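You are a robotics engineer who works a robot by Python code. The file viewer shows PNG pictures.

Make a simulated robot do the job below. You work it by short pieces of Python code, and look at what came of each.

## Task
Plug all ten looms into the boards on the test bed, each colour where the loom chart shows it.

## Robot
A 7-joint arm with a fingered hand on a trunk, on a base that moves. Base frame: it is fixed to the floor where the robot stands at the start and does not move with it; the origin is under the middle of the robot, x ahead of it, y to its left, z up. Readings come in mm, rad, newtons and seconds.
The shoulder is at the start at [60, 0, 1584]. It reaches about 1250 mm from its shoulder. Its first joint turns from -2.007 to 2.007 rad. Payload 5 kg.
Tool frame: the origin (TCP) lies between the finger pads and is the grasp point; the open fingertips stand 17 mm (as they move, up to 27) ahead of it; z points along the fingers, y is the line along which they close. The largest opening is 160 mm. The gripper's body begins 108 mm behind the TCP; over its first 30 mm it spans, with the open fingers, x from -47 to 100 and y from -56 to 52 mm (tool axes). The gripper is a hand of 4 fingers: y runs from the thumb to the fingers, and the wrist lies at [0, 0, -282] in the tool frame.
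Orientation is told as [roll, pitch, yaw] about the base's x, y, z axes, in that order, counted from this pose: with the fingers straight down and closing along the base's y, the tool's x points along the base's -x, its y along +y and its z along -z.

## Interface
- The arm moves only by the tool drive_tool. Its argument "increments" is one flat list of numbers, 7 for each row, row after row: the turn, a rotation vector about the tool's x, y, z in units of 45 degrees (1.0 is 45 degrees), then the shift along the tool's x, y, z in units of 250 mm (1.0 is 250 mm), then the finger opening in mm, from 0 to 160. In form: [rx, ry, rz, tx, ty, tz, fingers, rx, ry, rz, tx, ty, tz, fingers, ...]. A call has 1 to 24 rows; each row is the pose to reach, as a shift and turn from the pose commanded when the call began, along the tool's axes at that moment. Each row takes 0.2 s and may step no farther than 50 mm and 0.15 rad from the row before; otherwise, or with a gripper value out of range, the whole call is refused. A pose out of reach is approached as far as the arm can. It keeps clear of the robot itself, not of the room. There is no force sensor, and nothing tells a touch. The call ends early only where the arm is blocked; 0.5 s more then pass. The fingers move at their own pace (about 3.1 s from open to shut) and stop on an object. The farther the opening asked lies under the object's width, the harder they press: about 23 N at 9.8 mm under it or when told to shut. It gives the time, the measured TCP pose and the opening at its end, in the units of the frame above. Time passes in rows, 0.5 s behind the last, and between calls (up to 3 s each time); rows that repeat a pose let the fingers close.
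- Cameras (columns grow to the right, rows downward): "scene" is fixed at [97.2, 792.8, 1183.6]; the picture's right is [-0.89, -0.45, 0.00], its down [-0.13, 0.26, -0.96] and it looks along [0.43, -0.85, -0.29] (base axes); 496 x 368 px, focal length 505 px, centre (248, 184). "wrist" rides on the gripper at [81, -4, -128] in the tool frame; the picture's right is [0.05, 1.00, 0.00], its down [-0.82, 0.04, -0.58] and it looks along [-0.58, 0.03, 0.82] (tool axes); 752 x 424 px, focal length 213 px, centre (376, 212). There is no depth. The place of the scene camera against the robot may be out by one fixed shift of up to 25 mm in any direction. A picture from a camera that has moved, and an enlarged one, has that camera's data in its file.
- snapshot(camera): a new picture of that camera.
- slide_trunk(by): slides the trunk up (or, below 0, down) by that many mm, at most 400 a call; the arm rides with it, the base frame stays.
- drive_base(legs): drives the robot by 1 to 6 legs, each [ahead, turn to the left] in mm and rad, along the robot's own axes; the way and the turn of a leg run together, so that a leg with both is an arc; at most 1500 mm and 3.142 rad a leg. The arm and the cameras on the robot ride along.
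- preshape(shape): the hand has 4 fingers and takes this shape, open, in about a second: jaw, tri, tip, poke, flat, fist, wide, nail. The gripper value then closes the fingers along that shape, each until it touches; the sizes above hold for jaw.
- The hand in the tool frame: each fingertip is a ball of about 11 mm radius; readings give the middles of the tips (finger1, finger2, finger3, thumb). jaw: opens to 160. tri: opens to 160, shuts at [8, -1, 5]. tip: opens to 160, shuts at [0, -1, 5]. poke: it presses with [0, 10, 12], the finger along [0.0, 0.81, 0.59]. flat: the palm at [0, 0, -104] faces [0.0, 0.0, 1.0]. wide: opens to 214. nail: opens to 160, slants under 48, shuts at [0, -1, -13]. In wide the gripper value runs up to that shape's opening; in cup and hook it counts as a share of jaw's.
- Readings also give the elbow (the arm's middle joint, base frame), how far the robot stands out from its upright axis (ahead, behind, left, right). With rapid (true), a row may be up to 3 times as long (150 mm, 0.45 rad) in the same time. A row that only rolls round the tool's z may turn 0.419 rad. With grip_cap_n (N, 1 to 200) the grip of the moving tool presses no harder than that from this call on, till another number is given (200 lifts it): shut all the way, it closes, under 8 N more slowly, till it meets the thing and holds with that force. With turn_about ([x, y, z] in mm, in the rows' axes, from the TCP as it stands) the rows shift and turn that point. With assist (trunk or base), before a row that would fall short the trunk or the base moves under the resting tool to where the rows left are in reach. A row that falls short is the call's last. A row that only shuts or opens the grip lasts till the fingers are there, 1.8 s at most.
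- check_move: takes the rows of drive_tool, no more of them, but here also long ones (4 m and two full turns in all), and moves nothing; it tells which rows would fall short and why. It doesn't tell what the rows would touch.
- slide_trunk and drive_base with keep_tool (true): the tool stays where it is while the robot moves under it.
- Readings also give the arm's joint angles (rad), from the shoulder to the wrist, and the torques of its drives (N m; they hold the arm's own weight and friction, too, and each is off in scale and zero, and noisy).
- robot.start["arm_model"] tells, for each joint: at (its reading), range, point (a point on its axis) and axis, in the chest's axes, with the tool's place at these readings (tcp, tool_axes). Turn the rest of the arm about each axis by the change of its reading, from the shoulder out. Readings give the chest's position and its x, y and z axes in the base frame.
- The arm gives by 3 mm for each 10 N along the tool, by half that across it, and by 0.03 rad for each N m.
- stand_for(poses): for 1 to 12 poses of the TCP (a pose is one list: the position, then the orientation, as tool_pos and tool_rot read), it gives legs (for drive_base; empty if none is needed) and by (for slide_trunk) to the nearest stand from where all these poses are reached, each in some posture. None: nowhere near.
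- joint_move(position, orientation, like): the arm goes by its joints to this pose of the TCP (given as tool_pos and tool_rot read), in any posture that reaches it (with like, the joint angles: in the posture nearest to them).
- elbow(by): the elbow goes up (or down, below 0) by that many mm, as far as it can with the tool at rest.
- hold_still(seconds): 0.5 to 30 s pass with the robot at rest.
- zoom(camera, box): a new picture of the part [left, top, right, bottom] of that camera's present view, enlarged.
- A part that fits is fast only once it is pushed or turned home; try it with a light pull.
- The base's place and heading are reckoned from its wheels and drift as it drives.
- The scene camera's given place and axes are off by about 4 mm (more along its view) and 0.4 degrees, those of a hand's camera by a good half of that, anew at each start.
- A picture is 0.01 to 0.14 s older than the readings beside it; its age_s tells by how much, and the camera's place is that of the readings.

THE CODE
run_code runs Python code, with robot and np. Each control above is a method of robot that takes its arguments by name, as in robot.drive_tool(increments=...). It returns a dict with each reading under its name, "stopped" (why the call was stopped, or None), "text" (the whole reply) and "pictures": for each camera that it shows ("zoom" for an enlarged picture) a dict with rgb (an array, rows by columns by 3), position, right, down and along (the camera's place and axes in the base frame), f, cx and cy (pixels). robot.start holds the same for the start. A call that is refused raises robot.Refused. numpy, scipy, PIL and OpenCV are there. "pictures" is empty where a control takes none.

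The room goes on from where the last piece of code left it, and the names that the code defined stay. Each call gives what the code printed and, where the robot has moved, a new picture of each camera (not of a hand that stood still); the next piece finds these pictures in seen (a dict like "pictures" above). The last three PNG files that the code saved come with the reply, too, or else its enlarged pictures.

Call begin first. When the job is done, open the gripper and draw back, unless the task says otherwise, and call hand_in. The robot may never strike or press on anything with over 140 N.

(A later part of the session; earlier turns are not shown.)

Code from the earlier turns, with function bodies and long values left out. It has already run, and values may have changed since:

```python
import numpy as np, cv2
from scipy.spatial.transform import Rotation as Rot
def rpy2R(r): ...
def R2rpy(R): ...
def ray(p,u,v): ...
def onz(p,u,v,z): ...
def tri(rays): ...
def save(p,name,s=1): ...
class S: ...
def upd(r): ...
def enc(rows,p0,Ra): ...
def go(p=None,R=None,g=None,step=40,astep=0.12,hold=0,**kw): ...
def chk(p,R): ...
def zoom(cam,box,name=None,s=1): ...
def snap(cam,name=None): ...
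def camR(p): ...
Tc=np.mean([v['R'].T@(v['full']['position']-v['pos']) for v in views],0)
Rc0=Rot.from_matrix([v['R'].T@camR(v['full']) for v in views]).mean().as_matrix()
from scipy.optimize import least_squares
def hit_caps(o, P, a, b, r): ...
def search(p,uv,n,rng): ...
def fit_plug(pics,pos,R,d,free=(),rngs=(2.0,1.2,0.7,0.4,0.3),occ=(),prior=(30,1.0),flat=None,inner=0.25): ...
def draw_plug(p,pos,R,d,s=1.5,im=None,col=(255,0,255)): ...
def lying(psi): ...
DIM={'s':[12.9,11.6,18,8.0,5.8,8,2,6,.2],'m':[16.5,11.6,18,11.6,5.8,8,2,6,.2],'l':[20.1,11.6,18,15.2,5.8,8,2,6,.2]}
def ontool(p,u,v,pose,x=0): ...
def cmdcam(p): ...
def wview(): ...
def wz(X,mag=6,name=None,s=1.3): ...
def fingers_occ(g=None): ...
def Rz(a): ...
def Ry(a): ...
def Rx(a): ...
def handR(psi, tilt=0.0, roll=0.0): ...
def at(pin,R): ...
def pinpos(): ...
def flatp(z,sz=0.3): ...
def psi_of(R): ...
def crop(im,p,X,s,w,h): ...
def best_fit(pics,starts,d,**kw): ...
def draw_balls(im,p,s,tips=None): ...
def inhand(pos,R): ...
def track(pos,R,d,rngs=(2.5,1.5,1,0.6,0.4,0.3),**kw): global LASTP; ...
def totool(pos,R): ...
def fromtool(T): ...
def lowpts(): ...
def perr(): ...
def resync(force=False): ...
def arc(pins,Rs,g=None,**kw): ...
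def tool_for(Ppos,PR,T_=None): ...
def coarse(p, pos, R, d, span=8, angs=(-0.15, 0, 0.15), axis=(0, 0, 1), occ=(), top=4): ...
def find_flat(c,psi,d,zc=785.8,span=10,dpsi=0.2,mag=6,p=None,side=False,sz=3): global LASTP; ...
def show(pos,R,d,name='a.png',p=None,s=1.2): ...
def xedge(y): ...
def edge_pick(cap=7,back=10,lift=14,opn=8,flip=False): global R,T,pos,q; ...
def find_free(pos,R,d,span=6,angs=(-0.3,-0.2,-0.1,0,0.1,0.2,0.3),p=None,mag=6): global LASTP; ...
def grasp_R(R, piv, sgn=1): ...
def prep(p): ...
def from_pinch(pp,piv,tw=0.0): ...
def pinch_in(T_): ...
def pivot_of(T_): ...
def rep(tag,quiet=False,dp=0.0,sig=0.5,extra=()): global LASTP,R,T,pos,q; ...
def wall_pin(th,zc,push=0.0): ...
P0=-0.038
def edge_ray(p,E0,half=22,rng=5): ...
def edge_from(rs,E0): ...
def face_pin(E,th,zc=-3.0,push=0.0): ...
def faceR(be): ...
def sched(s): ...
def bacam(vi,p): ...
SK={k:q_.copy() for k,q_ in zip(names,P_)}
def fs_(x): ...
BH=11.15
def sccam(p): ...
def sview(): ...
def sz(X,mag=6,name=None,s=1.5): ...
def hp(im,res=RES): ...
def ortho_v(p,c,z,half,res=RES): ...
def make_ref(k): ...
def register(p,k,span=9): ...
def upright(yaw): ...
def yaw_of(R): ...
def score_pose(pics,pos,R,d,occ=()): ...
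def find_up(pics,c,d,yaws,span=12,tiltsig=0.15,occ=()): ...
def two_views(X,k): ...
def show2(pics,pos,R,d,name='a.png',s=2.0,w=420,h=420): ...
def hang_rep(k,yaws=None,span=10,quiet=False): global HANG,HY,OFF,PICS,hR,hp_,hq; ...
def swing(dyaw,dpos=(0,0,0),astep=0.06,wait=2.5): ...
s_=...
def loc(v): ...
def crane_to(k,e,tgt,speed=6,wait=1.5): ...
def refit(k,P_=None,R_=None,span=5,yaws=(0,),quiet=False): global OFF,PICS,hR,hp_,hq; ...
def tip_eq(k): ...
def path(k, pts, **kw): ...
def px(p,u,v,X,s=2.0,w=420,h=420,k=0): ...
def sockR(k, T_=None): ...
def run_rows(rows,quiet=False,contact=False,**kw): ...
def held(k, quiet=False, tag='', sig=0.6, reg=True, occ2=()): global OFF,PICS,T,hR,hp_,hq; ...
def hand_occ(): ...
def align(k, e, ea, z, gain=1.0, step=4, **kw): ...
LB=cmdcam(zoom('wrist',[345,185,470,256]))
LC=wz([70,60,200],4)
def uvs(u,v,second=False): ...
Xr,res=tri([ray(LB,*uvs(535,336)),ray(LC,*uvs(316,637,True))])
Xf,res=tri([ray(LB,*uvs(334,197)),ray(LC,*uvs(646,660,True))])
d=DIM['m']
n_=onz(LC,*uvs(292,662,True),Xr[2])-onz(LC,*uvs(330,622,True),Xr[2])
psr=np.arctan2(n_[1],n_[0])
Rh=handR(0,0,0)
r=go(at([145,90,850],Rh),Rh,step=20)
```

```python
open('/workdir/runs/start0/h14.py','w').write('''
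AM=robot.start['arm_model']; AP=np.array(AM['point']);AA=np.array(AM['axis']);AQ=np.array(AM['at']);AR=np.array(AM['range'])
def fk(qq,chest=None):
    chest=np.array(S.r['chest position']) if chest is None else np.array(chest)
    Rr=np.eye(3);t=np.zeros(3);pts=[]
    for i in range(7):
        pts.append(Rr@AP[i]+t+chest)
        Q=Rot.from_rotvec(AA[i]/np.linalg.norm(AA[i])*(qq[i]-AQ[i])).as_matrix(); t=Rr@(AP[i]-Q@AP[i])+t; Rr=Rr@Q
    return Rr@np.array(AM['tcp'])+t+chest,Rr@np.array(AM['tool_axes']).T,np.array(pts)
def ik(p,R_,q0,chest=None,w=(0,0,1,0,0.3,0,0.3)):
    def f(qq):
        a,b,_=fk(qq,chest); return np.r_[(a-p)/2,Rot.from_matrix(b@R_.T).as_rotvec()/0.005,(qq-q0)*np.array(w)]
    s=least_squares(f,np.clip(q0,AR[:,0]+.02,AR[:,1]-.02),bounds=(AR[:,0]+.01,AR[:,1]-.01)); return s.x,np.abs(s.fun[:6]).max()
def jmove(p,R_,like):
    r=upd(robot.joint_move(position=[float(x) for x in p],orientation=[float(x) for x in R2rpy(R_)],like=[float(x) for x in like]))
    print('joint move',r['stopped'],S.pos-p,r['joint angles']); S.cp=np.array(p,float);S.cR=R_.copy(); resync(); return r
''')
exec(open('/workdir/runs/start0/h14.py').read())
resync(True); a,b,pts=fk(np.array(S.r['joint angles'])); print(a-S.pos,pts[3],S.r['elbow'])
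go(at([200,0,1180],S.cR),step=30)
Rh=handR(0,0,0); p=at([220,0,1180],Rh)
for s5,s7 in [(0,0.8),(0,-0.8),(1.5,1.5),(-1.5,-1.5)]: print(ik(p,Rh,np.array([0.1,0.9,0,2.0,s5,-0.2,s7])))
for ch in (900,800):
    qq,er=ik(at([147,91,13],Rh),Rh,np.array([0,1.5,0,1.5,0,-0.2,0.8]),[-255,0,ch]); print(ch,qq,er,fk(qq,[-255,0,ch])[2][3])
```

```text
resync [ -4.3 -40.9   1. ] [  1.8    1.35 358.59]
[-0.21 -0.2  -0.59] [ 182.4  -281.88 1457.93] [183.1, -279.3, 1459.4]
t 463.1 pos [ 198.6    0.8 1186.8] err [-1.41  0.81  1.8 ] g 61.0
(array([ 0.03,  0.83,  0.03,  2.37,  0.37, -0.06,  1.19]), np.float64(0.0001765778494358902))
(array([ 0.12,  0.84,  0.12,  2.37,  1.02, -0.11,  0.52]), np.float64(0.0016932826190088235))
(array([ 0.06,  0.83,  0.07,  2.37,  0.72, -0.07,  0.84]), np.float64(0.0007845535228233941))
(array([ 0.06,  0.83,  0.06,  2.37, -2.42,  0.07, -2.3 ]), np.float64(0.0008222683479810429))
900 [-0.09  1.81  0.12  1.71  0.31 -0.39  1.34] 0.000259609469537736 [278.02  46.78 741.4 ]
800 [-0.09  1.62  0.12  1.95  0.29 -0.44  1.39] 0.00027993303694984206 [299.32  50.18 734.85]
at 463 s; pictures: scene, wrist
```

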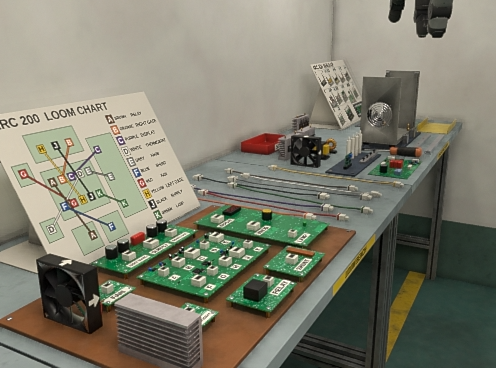

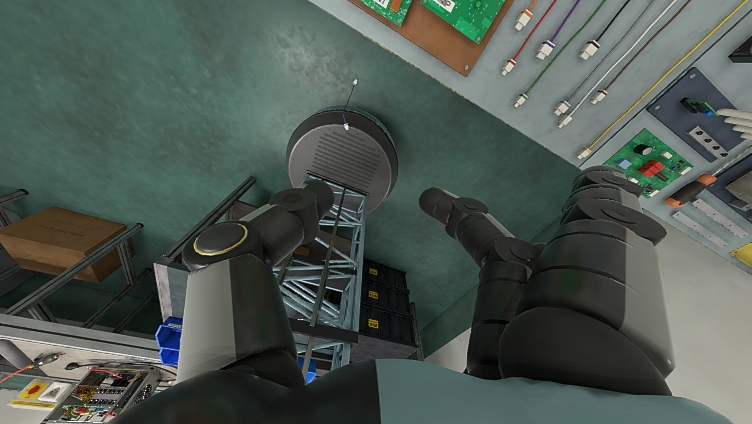

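```python
qq,er=ik(p,Rh,np.array([0.1,0.9,0,2.0,0,-0.2,0.8])); jmove(p,Rh,qq)
r=go(at([160,85,900],Rh),Rh,step=30); print(r['joint angles'],r['elbow'])
t=chk(at([160,85,560],Rh),Rh); print(t)
r=go(at([160,85,560],Rh),Rh,step=30); print(r['joint angles'],r['elbow'],r['chest position'],r['stands out'])
```

```text
joint move None [ 0.2 -1.5  0.6] [0.031, 0.836, 0.031, 2.367, 0.349, -0.066, 1.213]
t 471.6 pos [157.2  83.5 905.7] err [-2.8 -1.5  0.7] g 61.0
[-0.017, 1.497, 0.164, 2.058, 0.389, -0.443, 1.246] [304.0, 15.3, 1620.1]
would fall short: row 1 (row 1: the arm would meet the robot's body; short by 114.0 mm and 0.0 rad; the last pose is in reach with the trunk moved by -150.0 mm; with assist the robot looks for a place from which the rows are in reach)
fingertips at the last pose, as now bent (base frame): [[190.0, -40.0, 580.0], [160.0, 44.0, 559.0], [130.0, -40.0, 580.0], [160.0, 128.0, 561.0]]
OFF COURSE [  0.9  -1.8 114.4] [ 0. -0. -0.] time: 473.7
tool_pos: [160.9, 83.2, 679.4]
tool_rot: [-0.002, 0.001, -3.142]
grip_width: 61.0
shape: tip
fingertips: [[29.9, 125.3, -15.5], [0.0, 40.3, 5.7], [-30.8, 125.0, -14.9], [-0.2, -43.0, 3.5]]
joint angles: [-0.054, 1.93, 0.127, 1.506, 0.38, -0.321, 1.22]
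joint torques: [0.33, -35.18, 3.63, 
Traceback (most recent call last):
  File "code86", line 5, in <module>
    r=go(at([160,85,560],Rh),Rh,step=30); print(r['joint angles'],r['elbow'],r['chest position'],r['stands out'])
RuntimeError: off course
at 474 s; pictures: scene, wrist
```

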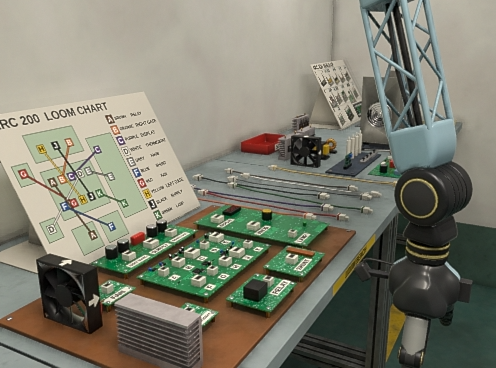

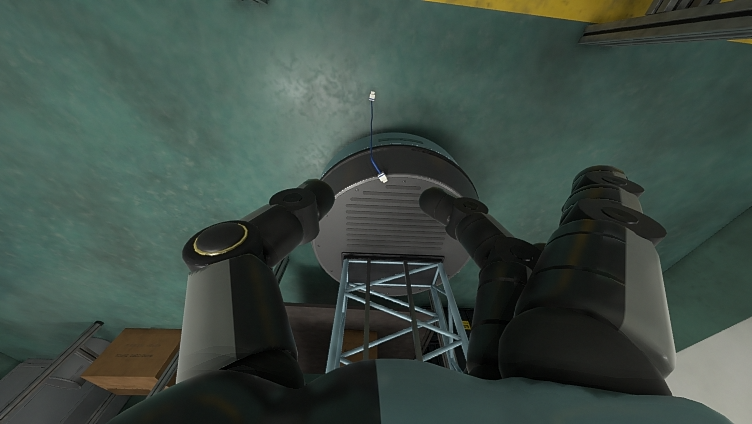

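```python
resync(True); print(S.r['elbow'],S.r['stands out'])
r=go(at([155,88,780],Rh),Rh,step=30); print(r['elbow'])
r=upd(robot.elbow(by=-110)); print(r['text']); resync()
```

```text
resync [  0.9  -1.8 114.4] [ 2.   -1.   -0.41]
[255.4, 30.2, 1413.6] [585.0, 310.0, 350.0, 350.0]
t 475.0 pos [153.4  87.4 786.9] err [-1.6 -0.6  1.9] g 61.0
[289.1, 19.5, 1502.7]
time: 477.2
tool_pos: [153.2, 88.2, 786.2]
tool_rot: [0.003, -0.004, -3.142]
grip_width: 61.0
shape: tip
fingertips: [[29.9, 125.3, -15.5], [0.0, 40.3, 5.7], [-30.8, 125.0, -14.9], [-0.2, -43.0, 3.5]]
joint angles: [0.443, 1.881, 0.476, 1.803, 0.731, -0.719, 0.377]
joint torques: [0.91, -31.58, 8.92, 7.76, -0.5, -0.55, 0.82]
elbow: [229.3, -180.0, 1433.6]
out of reach, approached as far as the arm can: row 1
trunk travel left (down, up): [-981.0, 9.0]
robot x, y, heading: [-255.2, 2.2, 0.004]
stands out: [577.0, 310.0, 350.0, 350.0]
chest position: [-254.4, 0.4, 1625.4]
chest axes: [[1.0, 0.0013, -0.0003], [-0.0013, 1.0, -0.0005], [0.0003, 0.0005, 1.0]]
at 477 s; pictures: scene, wrist
```

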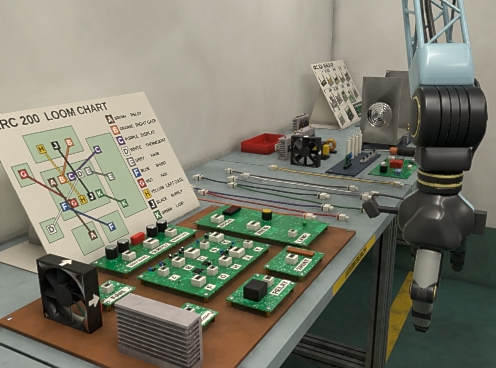

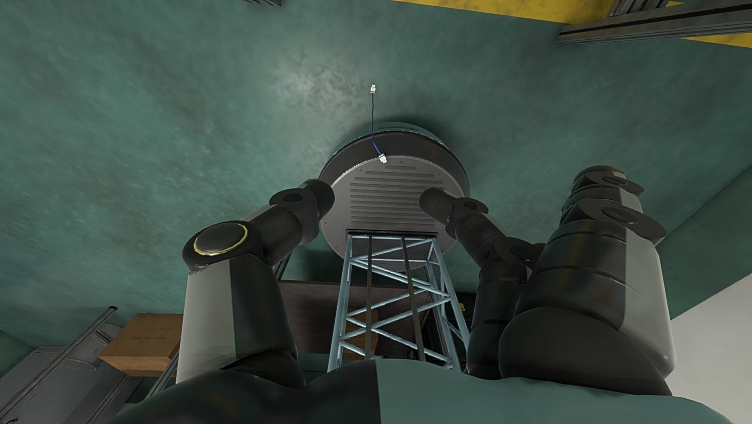

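```python
r=upd(robot.drive_base(legs=[[0,-0.5]])); resync(True); print(r['stopped'],r['elbow'],r['robot x, y, heading'],S.pos)
r=upd(robot.slide_trunk(by=-300)); resync(True); print(r['stopped'],r['elbow'],S.pos)
LA=wz([150,-50,100],2.5,'a.png',1.3)
```

```text
resync [  -8.8 -209.3    1.6] [  -0.7     5.4  -501.59]
None [82.9, -392.2, 1437.3] [-256.4, 0.4, -0.503] [ 146.2 -121.3  786.6]
resync [   0.84    0.83 -299.34] [-0.05 -2.68  2.8 ]
None [86.3, -390.6, 1137.3] [ 146.6 -119.7  487.4]
at 485 s; pictures: scene, wrist, a.png
```

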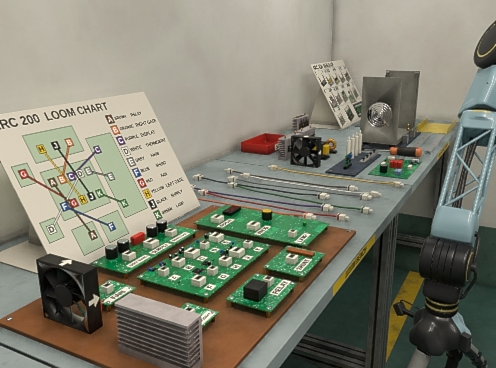

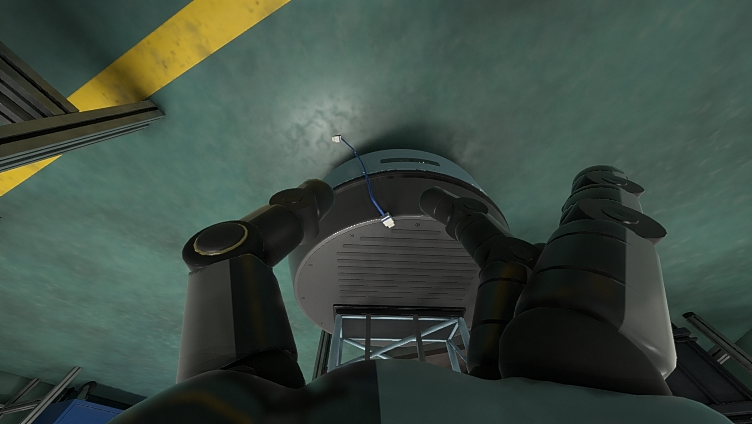

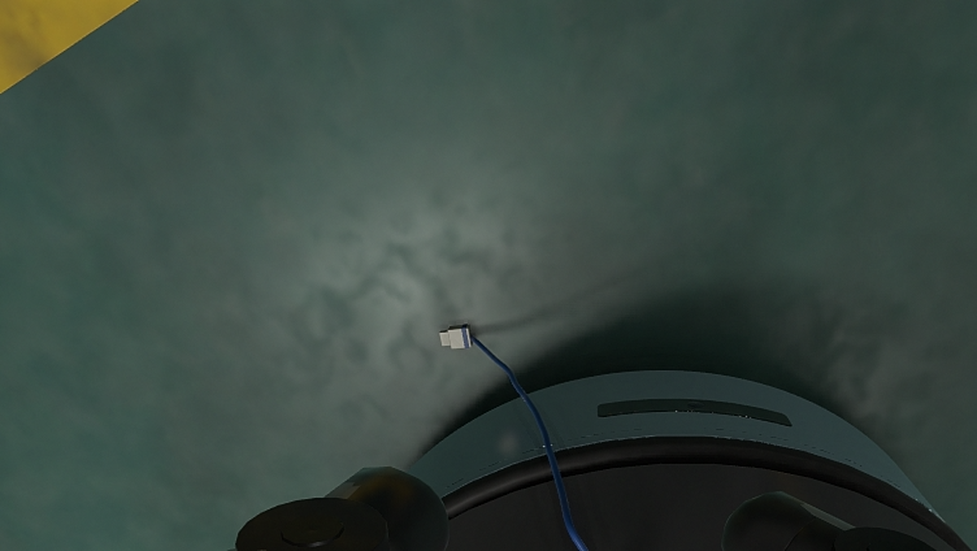

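```python
Xf=onz(LA,455/1.3,337/1.3,10); n_=onz(LA,440/1.3,339/1.3,10)-onz(LA,470/1.3,335/1.3,10); psf=np.arctan2(n_[1],n_[0])
bc=np.array(S.r['robot x, y, heading'][:2]); print(Xf,np.degrees(psf),np.linalg.norm(Xf[:2]-bc))
Xr=onz(cmdcam(snap('wrist')),388,222,310); print(Xr,np.linalg.norm(Xr[:2]-bc))
for nm,ps in [('fwd',psf),('flip',psf+np.pi)]:
    Rh=handR(ps,0,0); print(nm,robot.stand_for(poses=[list(at([Xf[0],Xf[1],13],Rh))+list(R2rpy(Rh))])['text'])
```

```text
[107.13  19.03  10.  ] 71.8781260010439 364.00657121628893
[ -2.89 -72.89 310.  ] 263.88896007654074
fwd legs: [[-75.0, 0.0]]
by: -400.0
flip legs: [[0.0, -1.571], [150.0, 0.0], [0.0, 1.571]]
by: -500.0
at 490 s; pictures: scene, wrist
```

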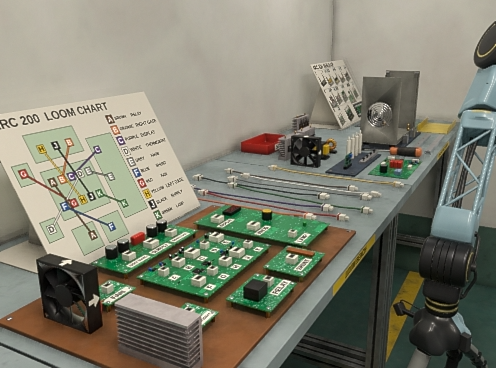

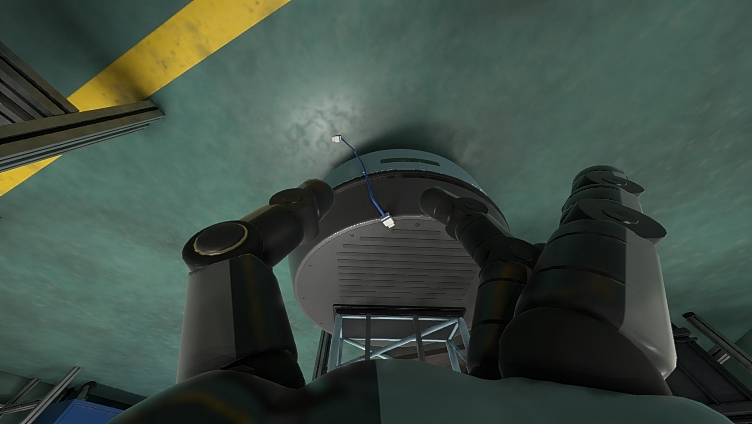

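```python
r=upd(robot.drive_base(legs=[[0,-0.95],[-220,0]])); resync(True); print(r['text'])
bc=np.array(r['robot x, y, heading']); 
LA=wz([bc[0]+400*np.cos(bc[2]+0.25),bc[1]+400*np.sin(bc[2]+0.25),60],2.5,'a.png',1.3)
```

```text
resync [-293.08  -57.7    -2.41] [  -0.17    2.16 -954.19]
time: 497.8
tool_pos: [-146.7, -177.6, 485.1]
tool_rot: [0.003, -0.003, 1.688]
grip_width: 61.0
shape: tip
fingertips: [[29.9, 125.3, -15.5], [0.0, 40.3, 5.7], [-30.8, 125.0, -14.9], [-0.2, -43.0, 3.5]]
joint angles: [0.445, 1.885, 0.476, 1.799, 0.728, -0.719, 0.38]
joint torques: [0.02, -32.54, 9.16, 7.25, -0.5, -0.41, 0.72]
elbow: [-404.5, -283.8, 1136.7]
trunk travel left (down, up): [-682.0, 308.0]
robot x, y, heading: [-281.5, 222.3, -1.447]
stands out: [576.0, 310.0, 350.0, 350.0]
chest position: [-281.4, 218.4, 1326.4]
chest axes: [[0.1188, -0.9929, -0.0007], [0.9929, 0.1188, 0.0], [0.0001, -0.0007, 1.0]]
at 498 s; pictures: scene, wrist, a.png
```

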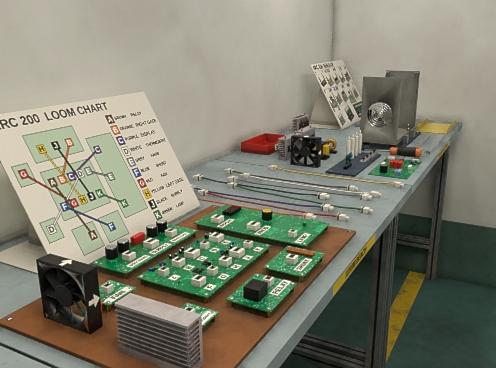

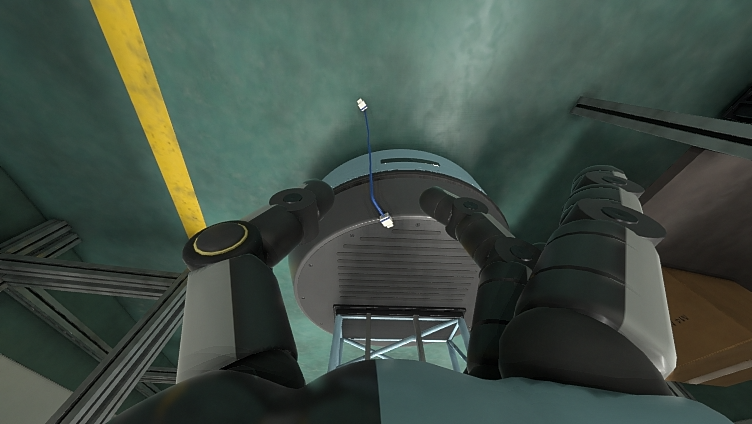

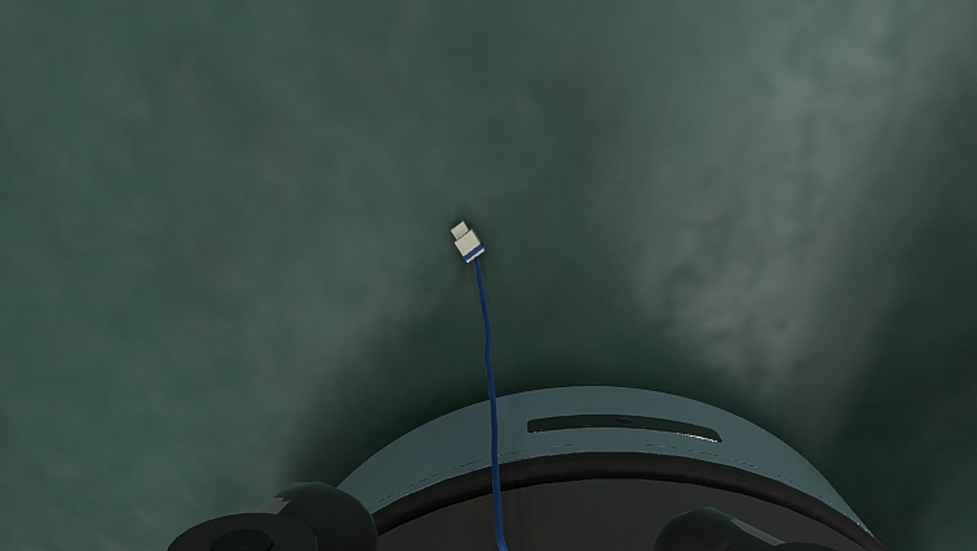

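```python
Xf=onz(LA,466/1.3,241/1.3,10); n_=onz(LA,457/1.3,226/1.3,10)-onz(LA,476/1.3,257/1.3,10); psf=np.arctan2(n_[1],n_[0]); print(Xf,np.degrees(psf),np.linalg.norm(Xf[:2]-bc[:2]))
Rh=handR(psf,0,0); fw=np.array([np.cos(psf),np.sin(psf),0])
p=at([Xf[0],Xf[1],480],Rh)+fw*25; t=chk(p,Rh); assert t.startswith('every'),t
go(p,Rh,g=26,step=15)
r=upd(robot.slide_trunk(by=-400)); resync(True); print(r['stopped'],r['elbow'],S.pos)
p=wz(Xf,4,'a.png',1.3)
```

```text
[-114.28 -162.07   10.  ] -47.48817626055202 419.1691228883836
t 499.5 pos [ -96.8 -180.6  486.5] err [ 0.59 -0.1   1.5 ] g 27.0
resync [   1.59    1.4  -398.4 ] [-1.47 -1.35  1.23]
None [-278.0, -316.4, 773.9] [ -95.8 -179.1   86.6]
at 505 s; pictures: scene, wrist, a.png
```

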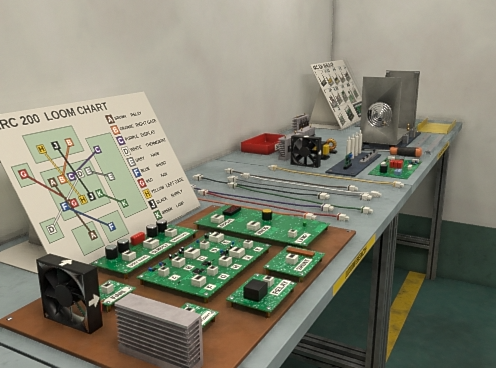

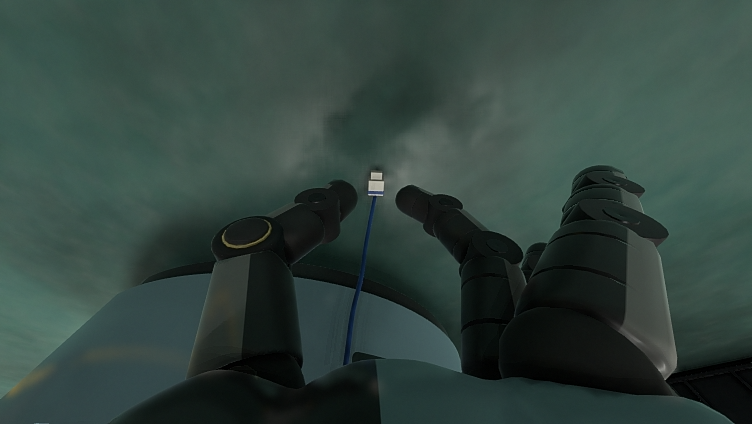

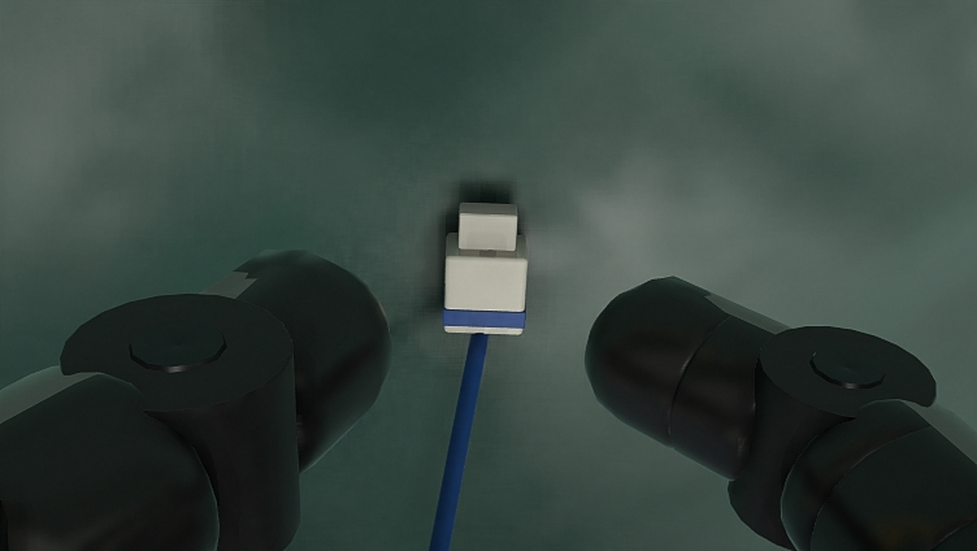

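```python
c=onz(p,486/1.3,257/1.3,11.6)
pos,R,d,q=find_flat(c,psf,d,zc=5.8,sz=30); print(pos,np.degrees(psi_of(R)),q,R[:,2])
Rh=handR(psi_of(R),0,-0.015); t=chk(at(pos-10*R[:,2]+[0,0,6],Rh),Rh); print(t); assert t.startswith('every')
edge_pick(cap=7,back=9,lift=20); show(pos,R,d)
```

```text
[-110.53 -165.24    5.91] -46.59026321846945 0.8576963148750696 [ 0.69 -0.73 -0.01]
every row is in reach
fingertips at the last pose, as now bent (base frame): [[-188.0, -266.0, 30.0], [-134.0, -174.0, 10.0], [-229.0, -223.0, 30.0], [-99.0, -141.0, 13.0]]
hover [-110.97 -165.99    6.38] -46.878054188746816 0.89
closed g 10.9 pin [ 7.23 -0.68 -8.94] piv -0.3 wdir [ 0.06  0.99 -0.09] q 0.54 idle [108.   -2.3] [107.9  -2.7]
lift g 10.0 pin [ 7.42 -0.55 -8.94] piv -0.2 wdir [ 0.05  1.   -0.07] q 0.55 idle [99.5  3.4] [99.1  2.3]
at 511 s; pictures: scene, wrist, a.png
```

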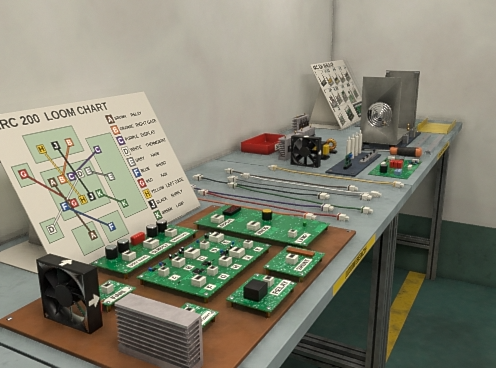

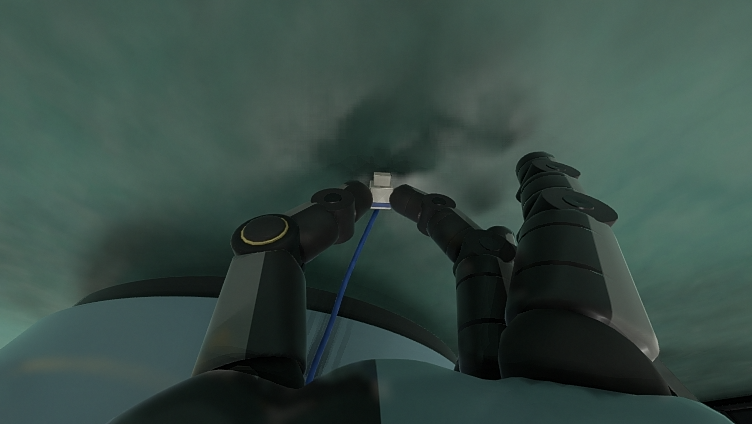

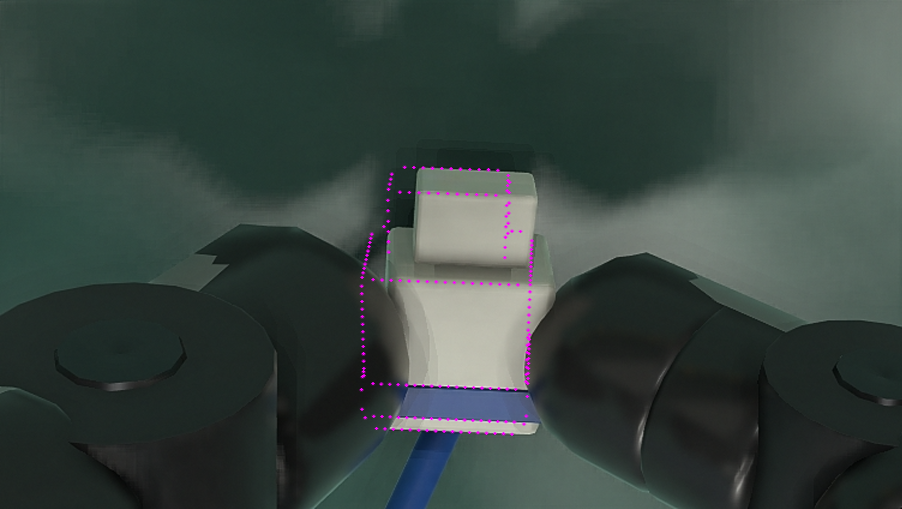

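```python
s=open('/workdir/runs/start0/h9.py').read()
s=s.replace("-pi0)/sig","-pi0)/np.array([sig,4,sig])")
s=s.replace("    pos,R,d_,q=best\n","""    if best[3]<0.68:
        cs=[]
        for a in (dp-0.12,dp,dp+0.12): cs+=coarse(p,*st(a),d,4,(0,),occ=occ)
        cs.sort(key=lambda x:-x[0])
        for c in cs[:2]:
            b=fit_plug(pics,c[1],c[2],d,rngs=(1.2,0.8,0.5,0.3,0.3),occ=occ,flat=pri)
            if b[3]>best[3]: best=b
    pos,R,d_,q=best
""")
open('/workdir/runs/start0/h9.py','w').write(s); exec(s)
T=from_pinch([7.2,-3,-9],0); rep('refit',sig=1.5); rep('refit',sig=1.5); print(S.r['fingertips']); show(pos,R,d)
```

```text
refit g 10.0 pin [ 7.64 -2.86 -8.88] piv 0.5 wdir [-0.01  1.    0.02] q 0.81 idle [99.5  3.4] [99.1  2.3]
refit g 10.0 pin [ 7.68 -2.87 -8.86] piv 0.5 wdir [-0.01  1.    0.02] q 0.84 idle [99.5  3.4] [99.1  2.3]
[[30.1, 99.5, 3.4], [1.1, 19.3, 7.4], [-29.7, 99.1, 2.3], [-0.8, -15.9, 4.2]]
at 511 s; pictures: a.png
```

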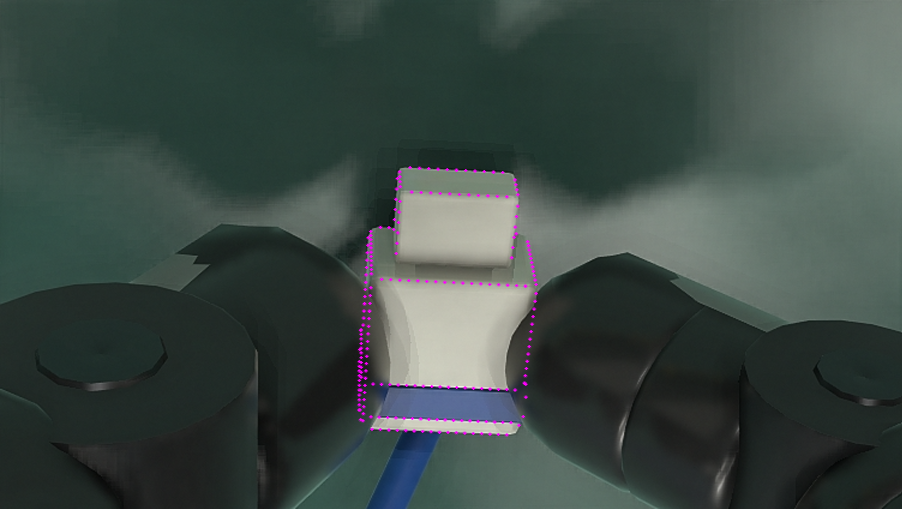

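```python
go(S.cp+[0,0,60],step=8,quiet=True); rep('a')
r=upd(robot.slide_trunk(by=300)); resync(True); rep('b')
r=upd(robot.slide_trunk(by=300)); resync(True); rep('c'); print(r['chest position'],r['elbow'])
go(S.cp+[0,0,200],step=15,quiet=True); rep('d')
wz(pinpos()+S.cR@[-80,0,300],3,'a.png',1.0)
```

```text
a g 10.0 pin [ 7.83 -2.88 -8.78] piv 0.5 wdir [-0.01  1.    0.02] q 0.55 idle [99.5  3.4] [99.1  2.3]
resync [ -0.62   0.37 298.01] [-1.41  0.05 -1.42]
b g 10.0 pin [ 7.71 -2.87 -8.81] piv -0.0 wdir [-0.01  1.    0.02] q 0.84 idle [99.5  3.4] [99.1  2.3]
resync [  0.33  -0.67 298.88] [-0.77 -0.01  0.19]
c g 10.0 pin [ 7.6  -2.85 -8.87] piv -0.4 wdir [-0.01  1.    0.02] q 0.83 idle [99.5  3.4] [99.1  2.3]
[-281.6, 218.5, 1523.3] [-285.2, -323.5, 1380.6]
d g 10.0 pin [ 7.62 -2.83 -8.9 ] piv -0.4 wdir [-0.01  1.    0.02] q 0.86 idle [99.5  3.4] [99.1  2.3]
at 530 s; pictures: scene, wrist, a.png
```

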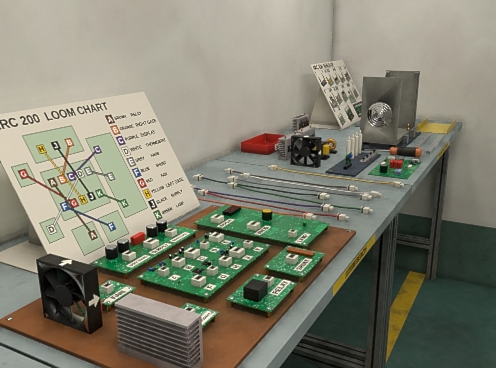

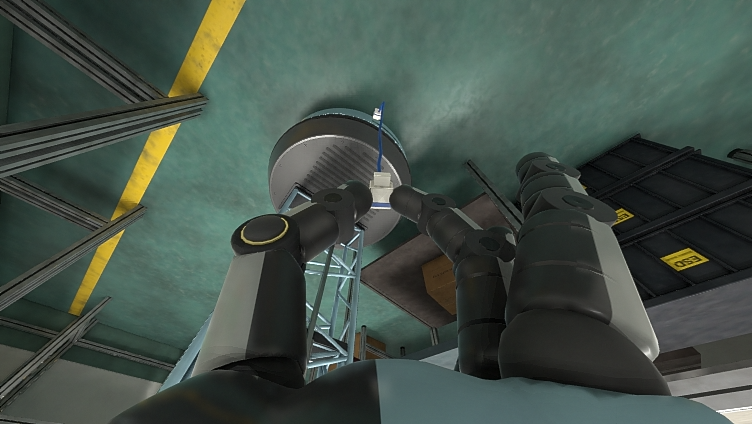

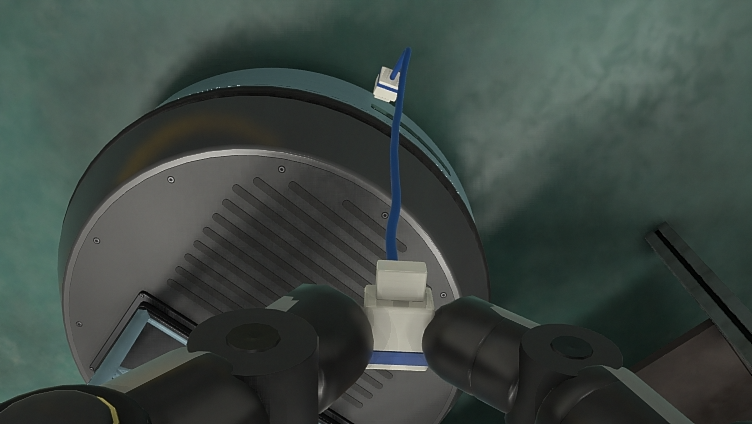

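```python
go(S.cp+[0,0,200],step=15,quiet=True); rep('e'); print(S.pos)
r=upd(robot.drive_base(legs=[[222,0],[0,1.447],[75,0]])); resync(True); rep('f'); print(r['robot x, y, heading'],S.pos,r['joint angles'],r['stopped'])
save(crop(draw_plug(LASTP,pos,R,d,1),LASTP,pos,1,300,300),'a.png')
```

```text
e g 10.0 pin [ 7.61 -2.81 -8.93] piv -0.5 wdir [-0.01  1.    0.02] q 0.88 idle [99.5  3.4] [99.1  2.3]
[-117.5 -159.7 1096.6]
resync [336.36 268.51  -0.51] [  -1.52    1.77 1428.95]
f g 10.0 pin [ 7.78 -2.29 -9.22] piv -0.2 wdir [-0.01  1.   -0.04] q 0.85 idle [98.9  3.5] [99.1  2.3]
[-183.3, 3.3, -0.026] [ 218.9  109.5 1095.4] [0.14, 0.874, 0.48, 2.505, 1.133, -0.387, 0.019] None
at 542 s; pictures: scene, wrist, a.png
```

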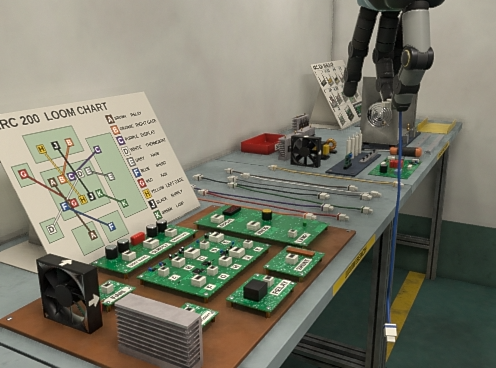

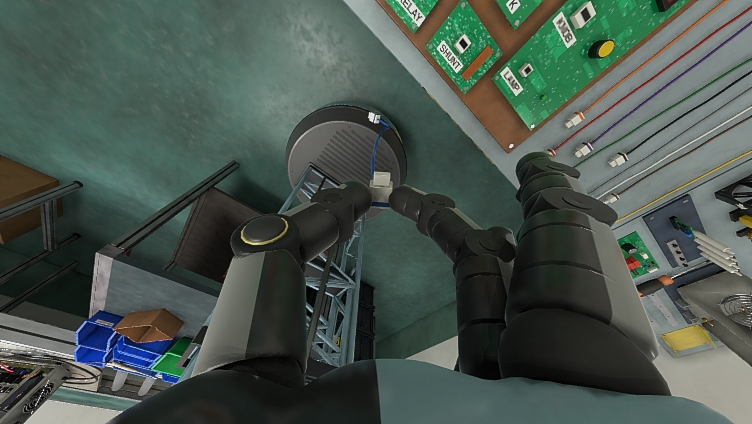

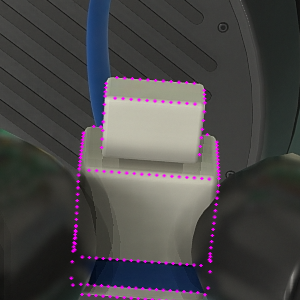

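```python
open('/workdir/runs/start0/h15.py','w').write('''
def upd(r):
    S.r=r; S.pos=GR@np.array(r['tool_pos'],float)+Gt; S.R=GR@rpy2R(r['tool_rot']); S.g=r['grip_width']
    return r
def resync(force=False):
    e,a=perr()
    if force or np.linalg.norm(e)>3.5 or np.linalg.norm(a)>0.018:
        p=snap('wrist'); Rm=GR@camR(p)@Rc0.T; pm=GR@p['position']+Gt-Rm@Tc
        S.cR=Rot.from_matrix([Rm,S.R]).mean().as_matrix(); S.cp=(pm+S.pos)/2
        print('resync',e,a*1000); return True
    return False
def jmove(p,R_,like):
    r=upd(robot.joint_move(position=[float(x) for x in GR.T@(p-Gt)],orientation=[float(x) for x in R2rpy(GR.T@R_)],like=[float(x) for x in like]))
    print('joint move',r['stopped'],S.pos-p,r['joint angles']); S.cp=np.array(p,float);S.cR=R_.copy(); resync(); return r
def gosafe(p,R_,**kw):
    t=chk(p,R_)
    if not t.startswith('every'): print(t[:400]); raise RuntimeError('not in reach')
    return go(p,R_,**kw)
def cam_pnp(keys,span=9):
    # pose error of the tracked frame, from board patches seen by the hand camera
    ob=[]
    for k in keys:
        p=wz(SK[k],4.5); q_,off,cc=register(p,k,span)
        print('  ',k,off[:2],round(cc,2))
        if cc>0.5: ob.append((SK[k]-[0,0,BH],SK[k]-[0,0,BH]+off-p['position'],p['position']))
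    c=ob[0][2]
    def f(x):
        Q=Rot.from_rotvec(x[3:]).as_matrix(); out=[]
        for X,dd,_ in ob:
            v=Q@dd; o=c+x[:3]; out+=list((o+v*(X[2]-o[2])/v[2]-X)[:2]/0.15)
        return np.r_[out,x[:2]/20,x[2]/3,x[3:5]/0.004,x[5]/0.03]
    s=least_squares(f,np.zeros(6),x_scale=[1,1,1,.003,.003,.003]); Q=Rot.from_rotvec(s.x[3:]).as_matrix()
    return Q,c+s.x[:3]-Q@c,s
''')
GR=np.eye(3);Gt=np.zeros(3); exec(open('/workdir/runs/start0/h15.py').read())
gosafe(at([380,0,1200],S.cR),S.cR,step=15,quiet=True)
Rh=handR(1.9,0,-0.015); gosafe(at([450,-200,1200],Rh),Rh,step=15,astep=0.08,quiet=True)
Rh=handR(np.pi+P0,0,-0.015); gosafe(at([450,-300,1180],Rh),Rh,step=15,astep=0.08,hold=3); rep('g'); print(S.r['joint angles'])
Q,t_,s_=cam_pnp(['LAMP','KNOB','SHUNT','K','E','RELAY'],span=20); print(s_.x[:3],s_.x[3:]*1000,s_.fun[:-6].round(1))
save(np.zeros((8,8,3)),'a.png')
```

```text
would fall short: row 1 (row 1: joint 7 at its end (1 is at the shoulder); short by 84.0 mm and 0.995 rad; another posture of the arm reaches the last pose; with assist the robot looks for a place from which the rows are in reach)
fingertips at the last pose, as now bent (base frame): [[424.0, -204.0, 1179.0], [451.0, -281.0, 1178.0], [484.0, -202.0, 1181.0], [450.0, -316.0, 1181.0]]
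Traceback (most recent call last):
  File "code96", line 39, in <module>
    Rh=handR(np.pi+P0,0,-0.015); gosafe(at([450,-300,1180],Rh),Rh,step=15,astep=0.08,hold=3); rep('g'); print(S.r['joint angles'])
                                 ~~~~~~^^^^^^^^^^^^^^^^^^^^^^^^^^^^^^^^^^^^^^^^^^^^^^^^^^^^^
RuntimeError: not in reach
at 552 s; pictures: scene, wrist
```

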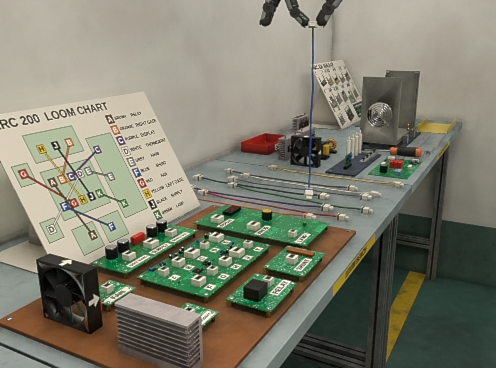

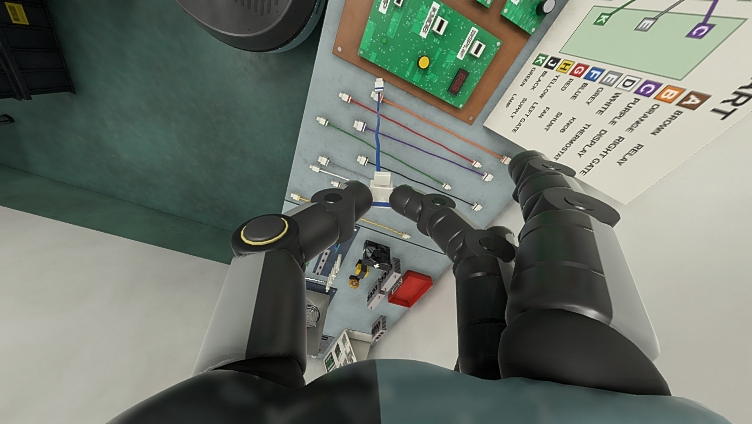

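```python
print(S.r['joint angles'])
for ps in (0.3,-1.4,-np.pi+P0):
    Rh=handR(ps,0,-0.015); r=gosafe(at([460,-300,1190],Rh),Rh,step=15,astep=0.1,quiet=True); print(r['joint angles'])
rep('g')
Q,t_,s_=cam_pnp(['LAMP','KNOB','SHUNT','K','E','RELAY'],span=20); print(s_.x[:3],s_.x[3:]*1000,s_.fun[:-6].round(1))
sz(pinpos()+[0,0,-200],2.2,'a.png',1.3)
```

```text
[1.018, 0.979, 0.948, 1.96, 2.03, -0.864, -2.918]
[0.942, 0.894, 0.66, 1.82, 2.356, -0.724, -1.735]
[0.843, 0.836, 0.511, 1.841, 2.496, -0.623, -0.129]
[0.787, 0.819, 0.452, 1.834, 2.539, -0.625, 1.627]
g g 9.9 pin [ 8.01 -2.68 -9.25] piv -1.2 wdir [-0.01  1.   -0.02] q 0.72 idle [94.9  4.5] [99.1  2.3]
   LAMP [-1.74  5.17] 0.92
   KNOB [-1.42  5.7 ] 0.88
   SHUNT [-2.57  5.18] 0.86
   K [-2.09  5.71] 0.76
   E [-1.85  6.09] 0.71
   RELAY [-3.18  5.54] 0.88
[-0.29 -4.05 -1.81] [ 0.2  -0.71 -6.63] [-0.1  0.3  0.1  0.3 -0.1 -0.2  0.1 -0.1  0.2 -0.3 -0.2  0.1]
at 569 s; pictures: scene, wrist, a.png
```

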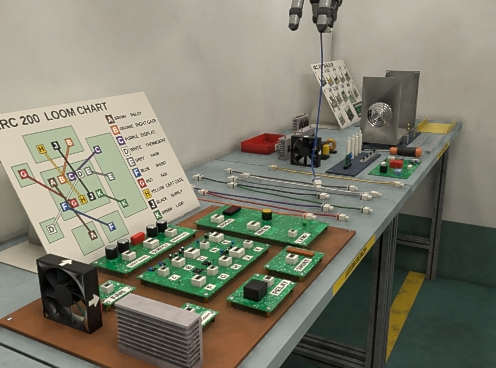

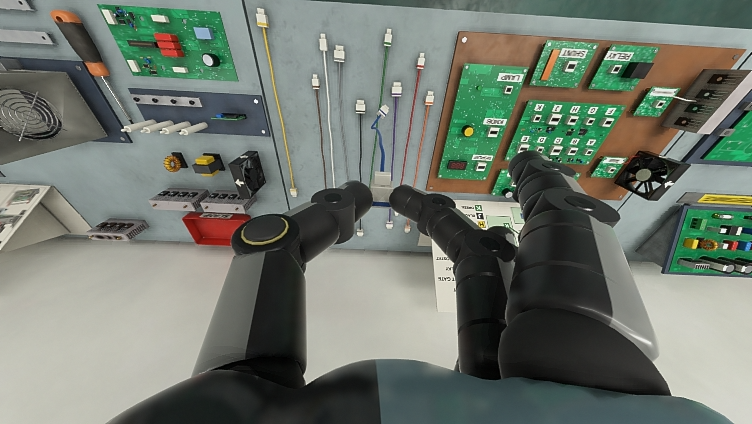

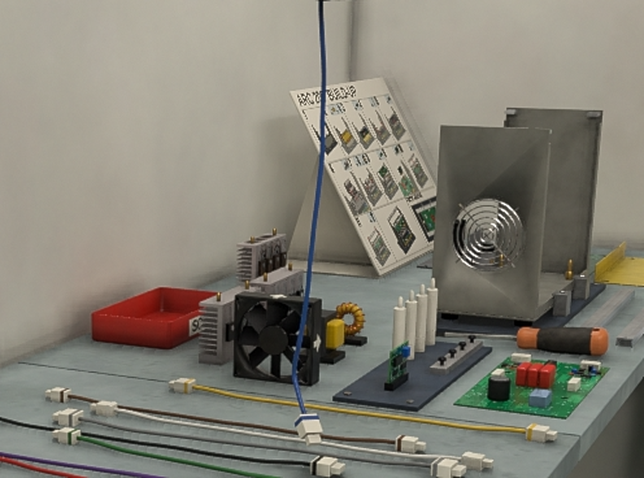

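```python
S.cp=Q@S.cp+t_; S.cR=Q@S.cR
ya=Rot.from_matrix(S.cR@S.R.T).as_rotvec()[2]; GR=Rz(ya); dd=S.cp-GR@S.pos; Gt=np.array([dd[0],dd[1],0]); upd(S.r); print(ya,Gt,perr())
Rh=handR(np.pi+P0,0,-0.015); y=-478
gosafe(at([600,y,1180],Rh),Rh,step=15,hold=2,quiet=True)
for x,z in [(590,1150),(545,1110),(470,1040),(390,950),(320,865)]:
    go(at([x,y,z],Rh),Rh,step=10,quiet=True)
rep('laid')
sz([450,y,800],3,'a.png',1.6)
```

```text
-0.003632372189167039 [ 1.2  -2.02  0.  ] (array([0.  , 0.  , 1.25]), array([-0.,  0.,  0.]))
laid g 9.9 pin [ 8.27 -2.71 -9.16] piv -0.5 wdir [-0.01  1.   -0.03] q 0.67 idle [94.9  4.5] [99.1  2.3]
at 585 s; pictures: scene, wrist, a.png
```

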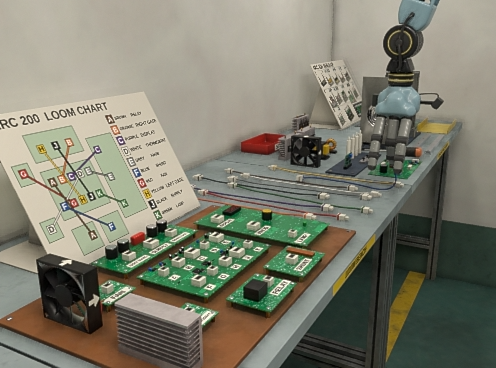

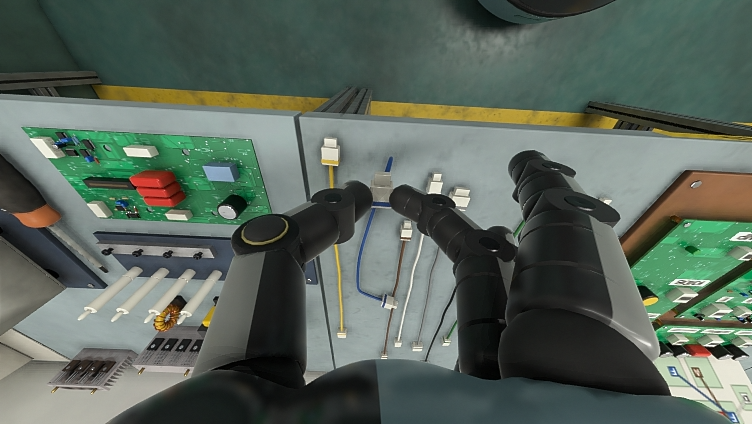

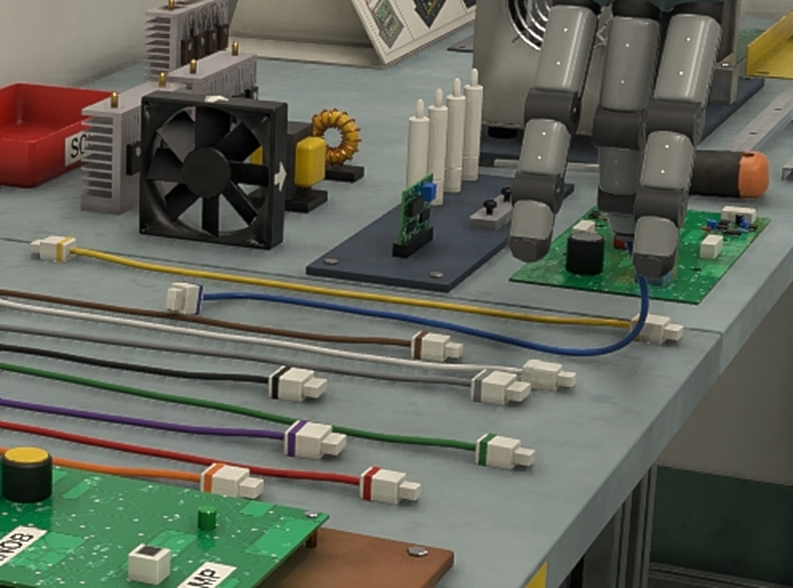

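```python
for x,z in [(280,835),(250,810),(238,797)]:
    go(at([x,y,z],Rh),Rh,step=6,quiet=True)
rep('edge')
sz([400,y,790],3,'a.png',1.6)
```

```text
edge g 9.9 pin [ 8.31 -2.68 -9.16] piv -0.3 wdir [-0.01  1.   -0.03] q 0.84 idle [94.9  4.5] [99.1  2.3]
at 590 s; pictures: scene, wrist, a.png
```

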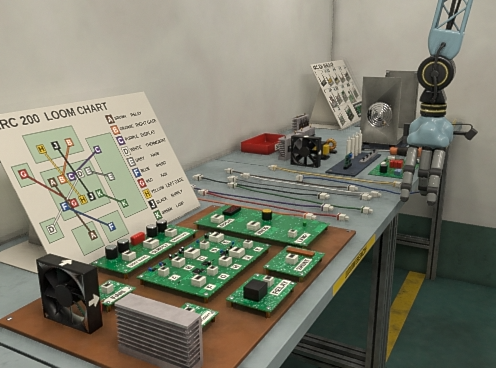

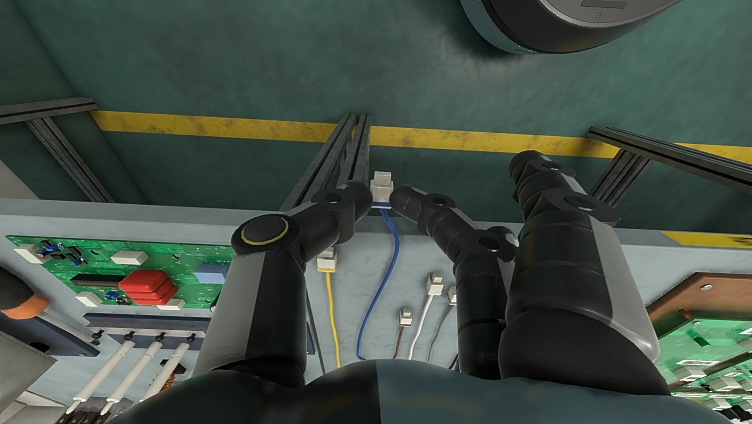

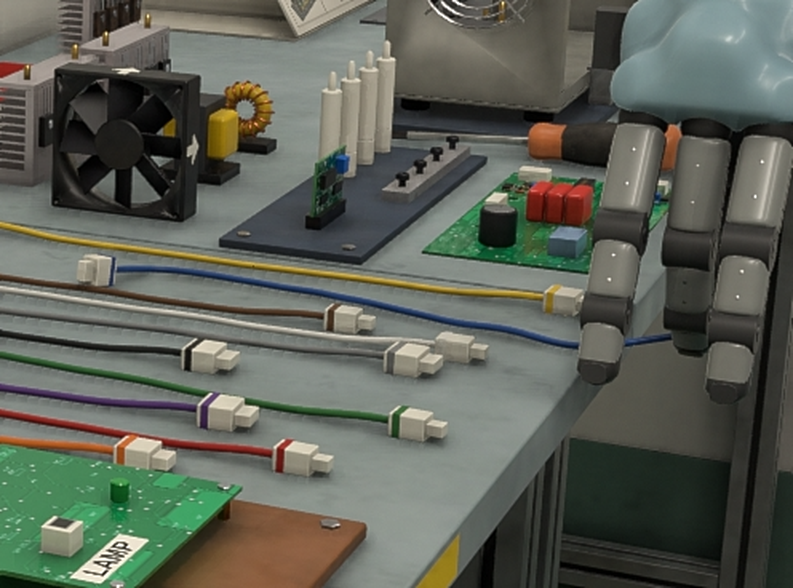

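```python
rear=pos-18*R[:,2]; print(rear)
tgt=np.array([rear[0]+3,rear[1],778.]); Ra=S.cR.copy(); ca=S.cp.copy(); rows=[]
for s in np.linspace(0,1,9)[1:]:
    Q=Rot.from_rotvec(-Ra[:,1]*0.7*s).as_matrix(); rows.append((rear+(tgt-rear)*s+Q@(ca-rear),Q@Ra,0))
print(robot.check_move(increments=enc(rows,S.cp,S.cR))['text'][:200])
run_rows(rows,quiet=True); rep('tipped'); print(R[:,2],pos-18*R[:,2])
go(g=40,hold=10)
pw=wz(tgt+[0,0,-12],5); ps_=sz(tgt+[0,0,-12],6)
save(np.hstack([pw['rgb'][28:396,100:652],ps_['rgb']]),'a.png',1.3)
```

```text
[ 246.91 -475.59  788.69]
every row is in reach
fingertips at the last pose, as now bent (base frame): [[219.0, -379.0, 760.0], [241.0, -456.0, 779.0], [264.0, -376.0, 800.0], [238.0, -491.0, 782.0]]
tipped g 9.9 pin [ 8.28 -2.69 -9.25] piv -0.8 wdir [-0.01  1.   -0.04] q 0.83 idle [94.9  4.5] [99.1  2.3]
[-0.77  0.03 -0.63] [ 249.82 -475.55  777.87]
t 595.9 pos [ 234.18 -478.37  784.8 ] err [-0.35 -0.56  2.29] g 39.1
at 596 s; pictures: scene, wrist, a.png
```

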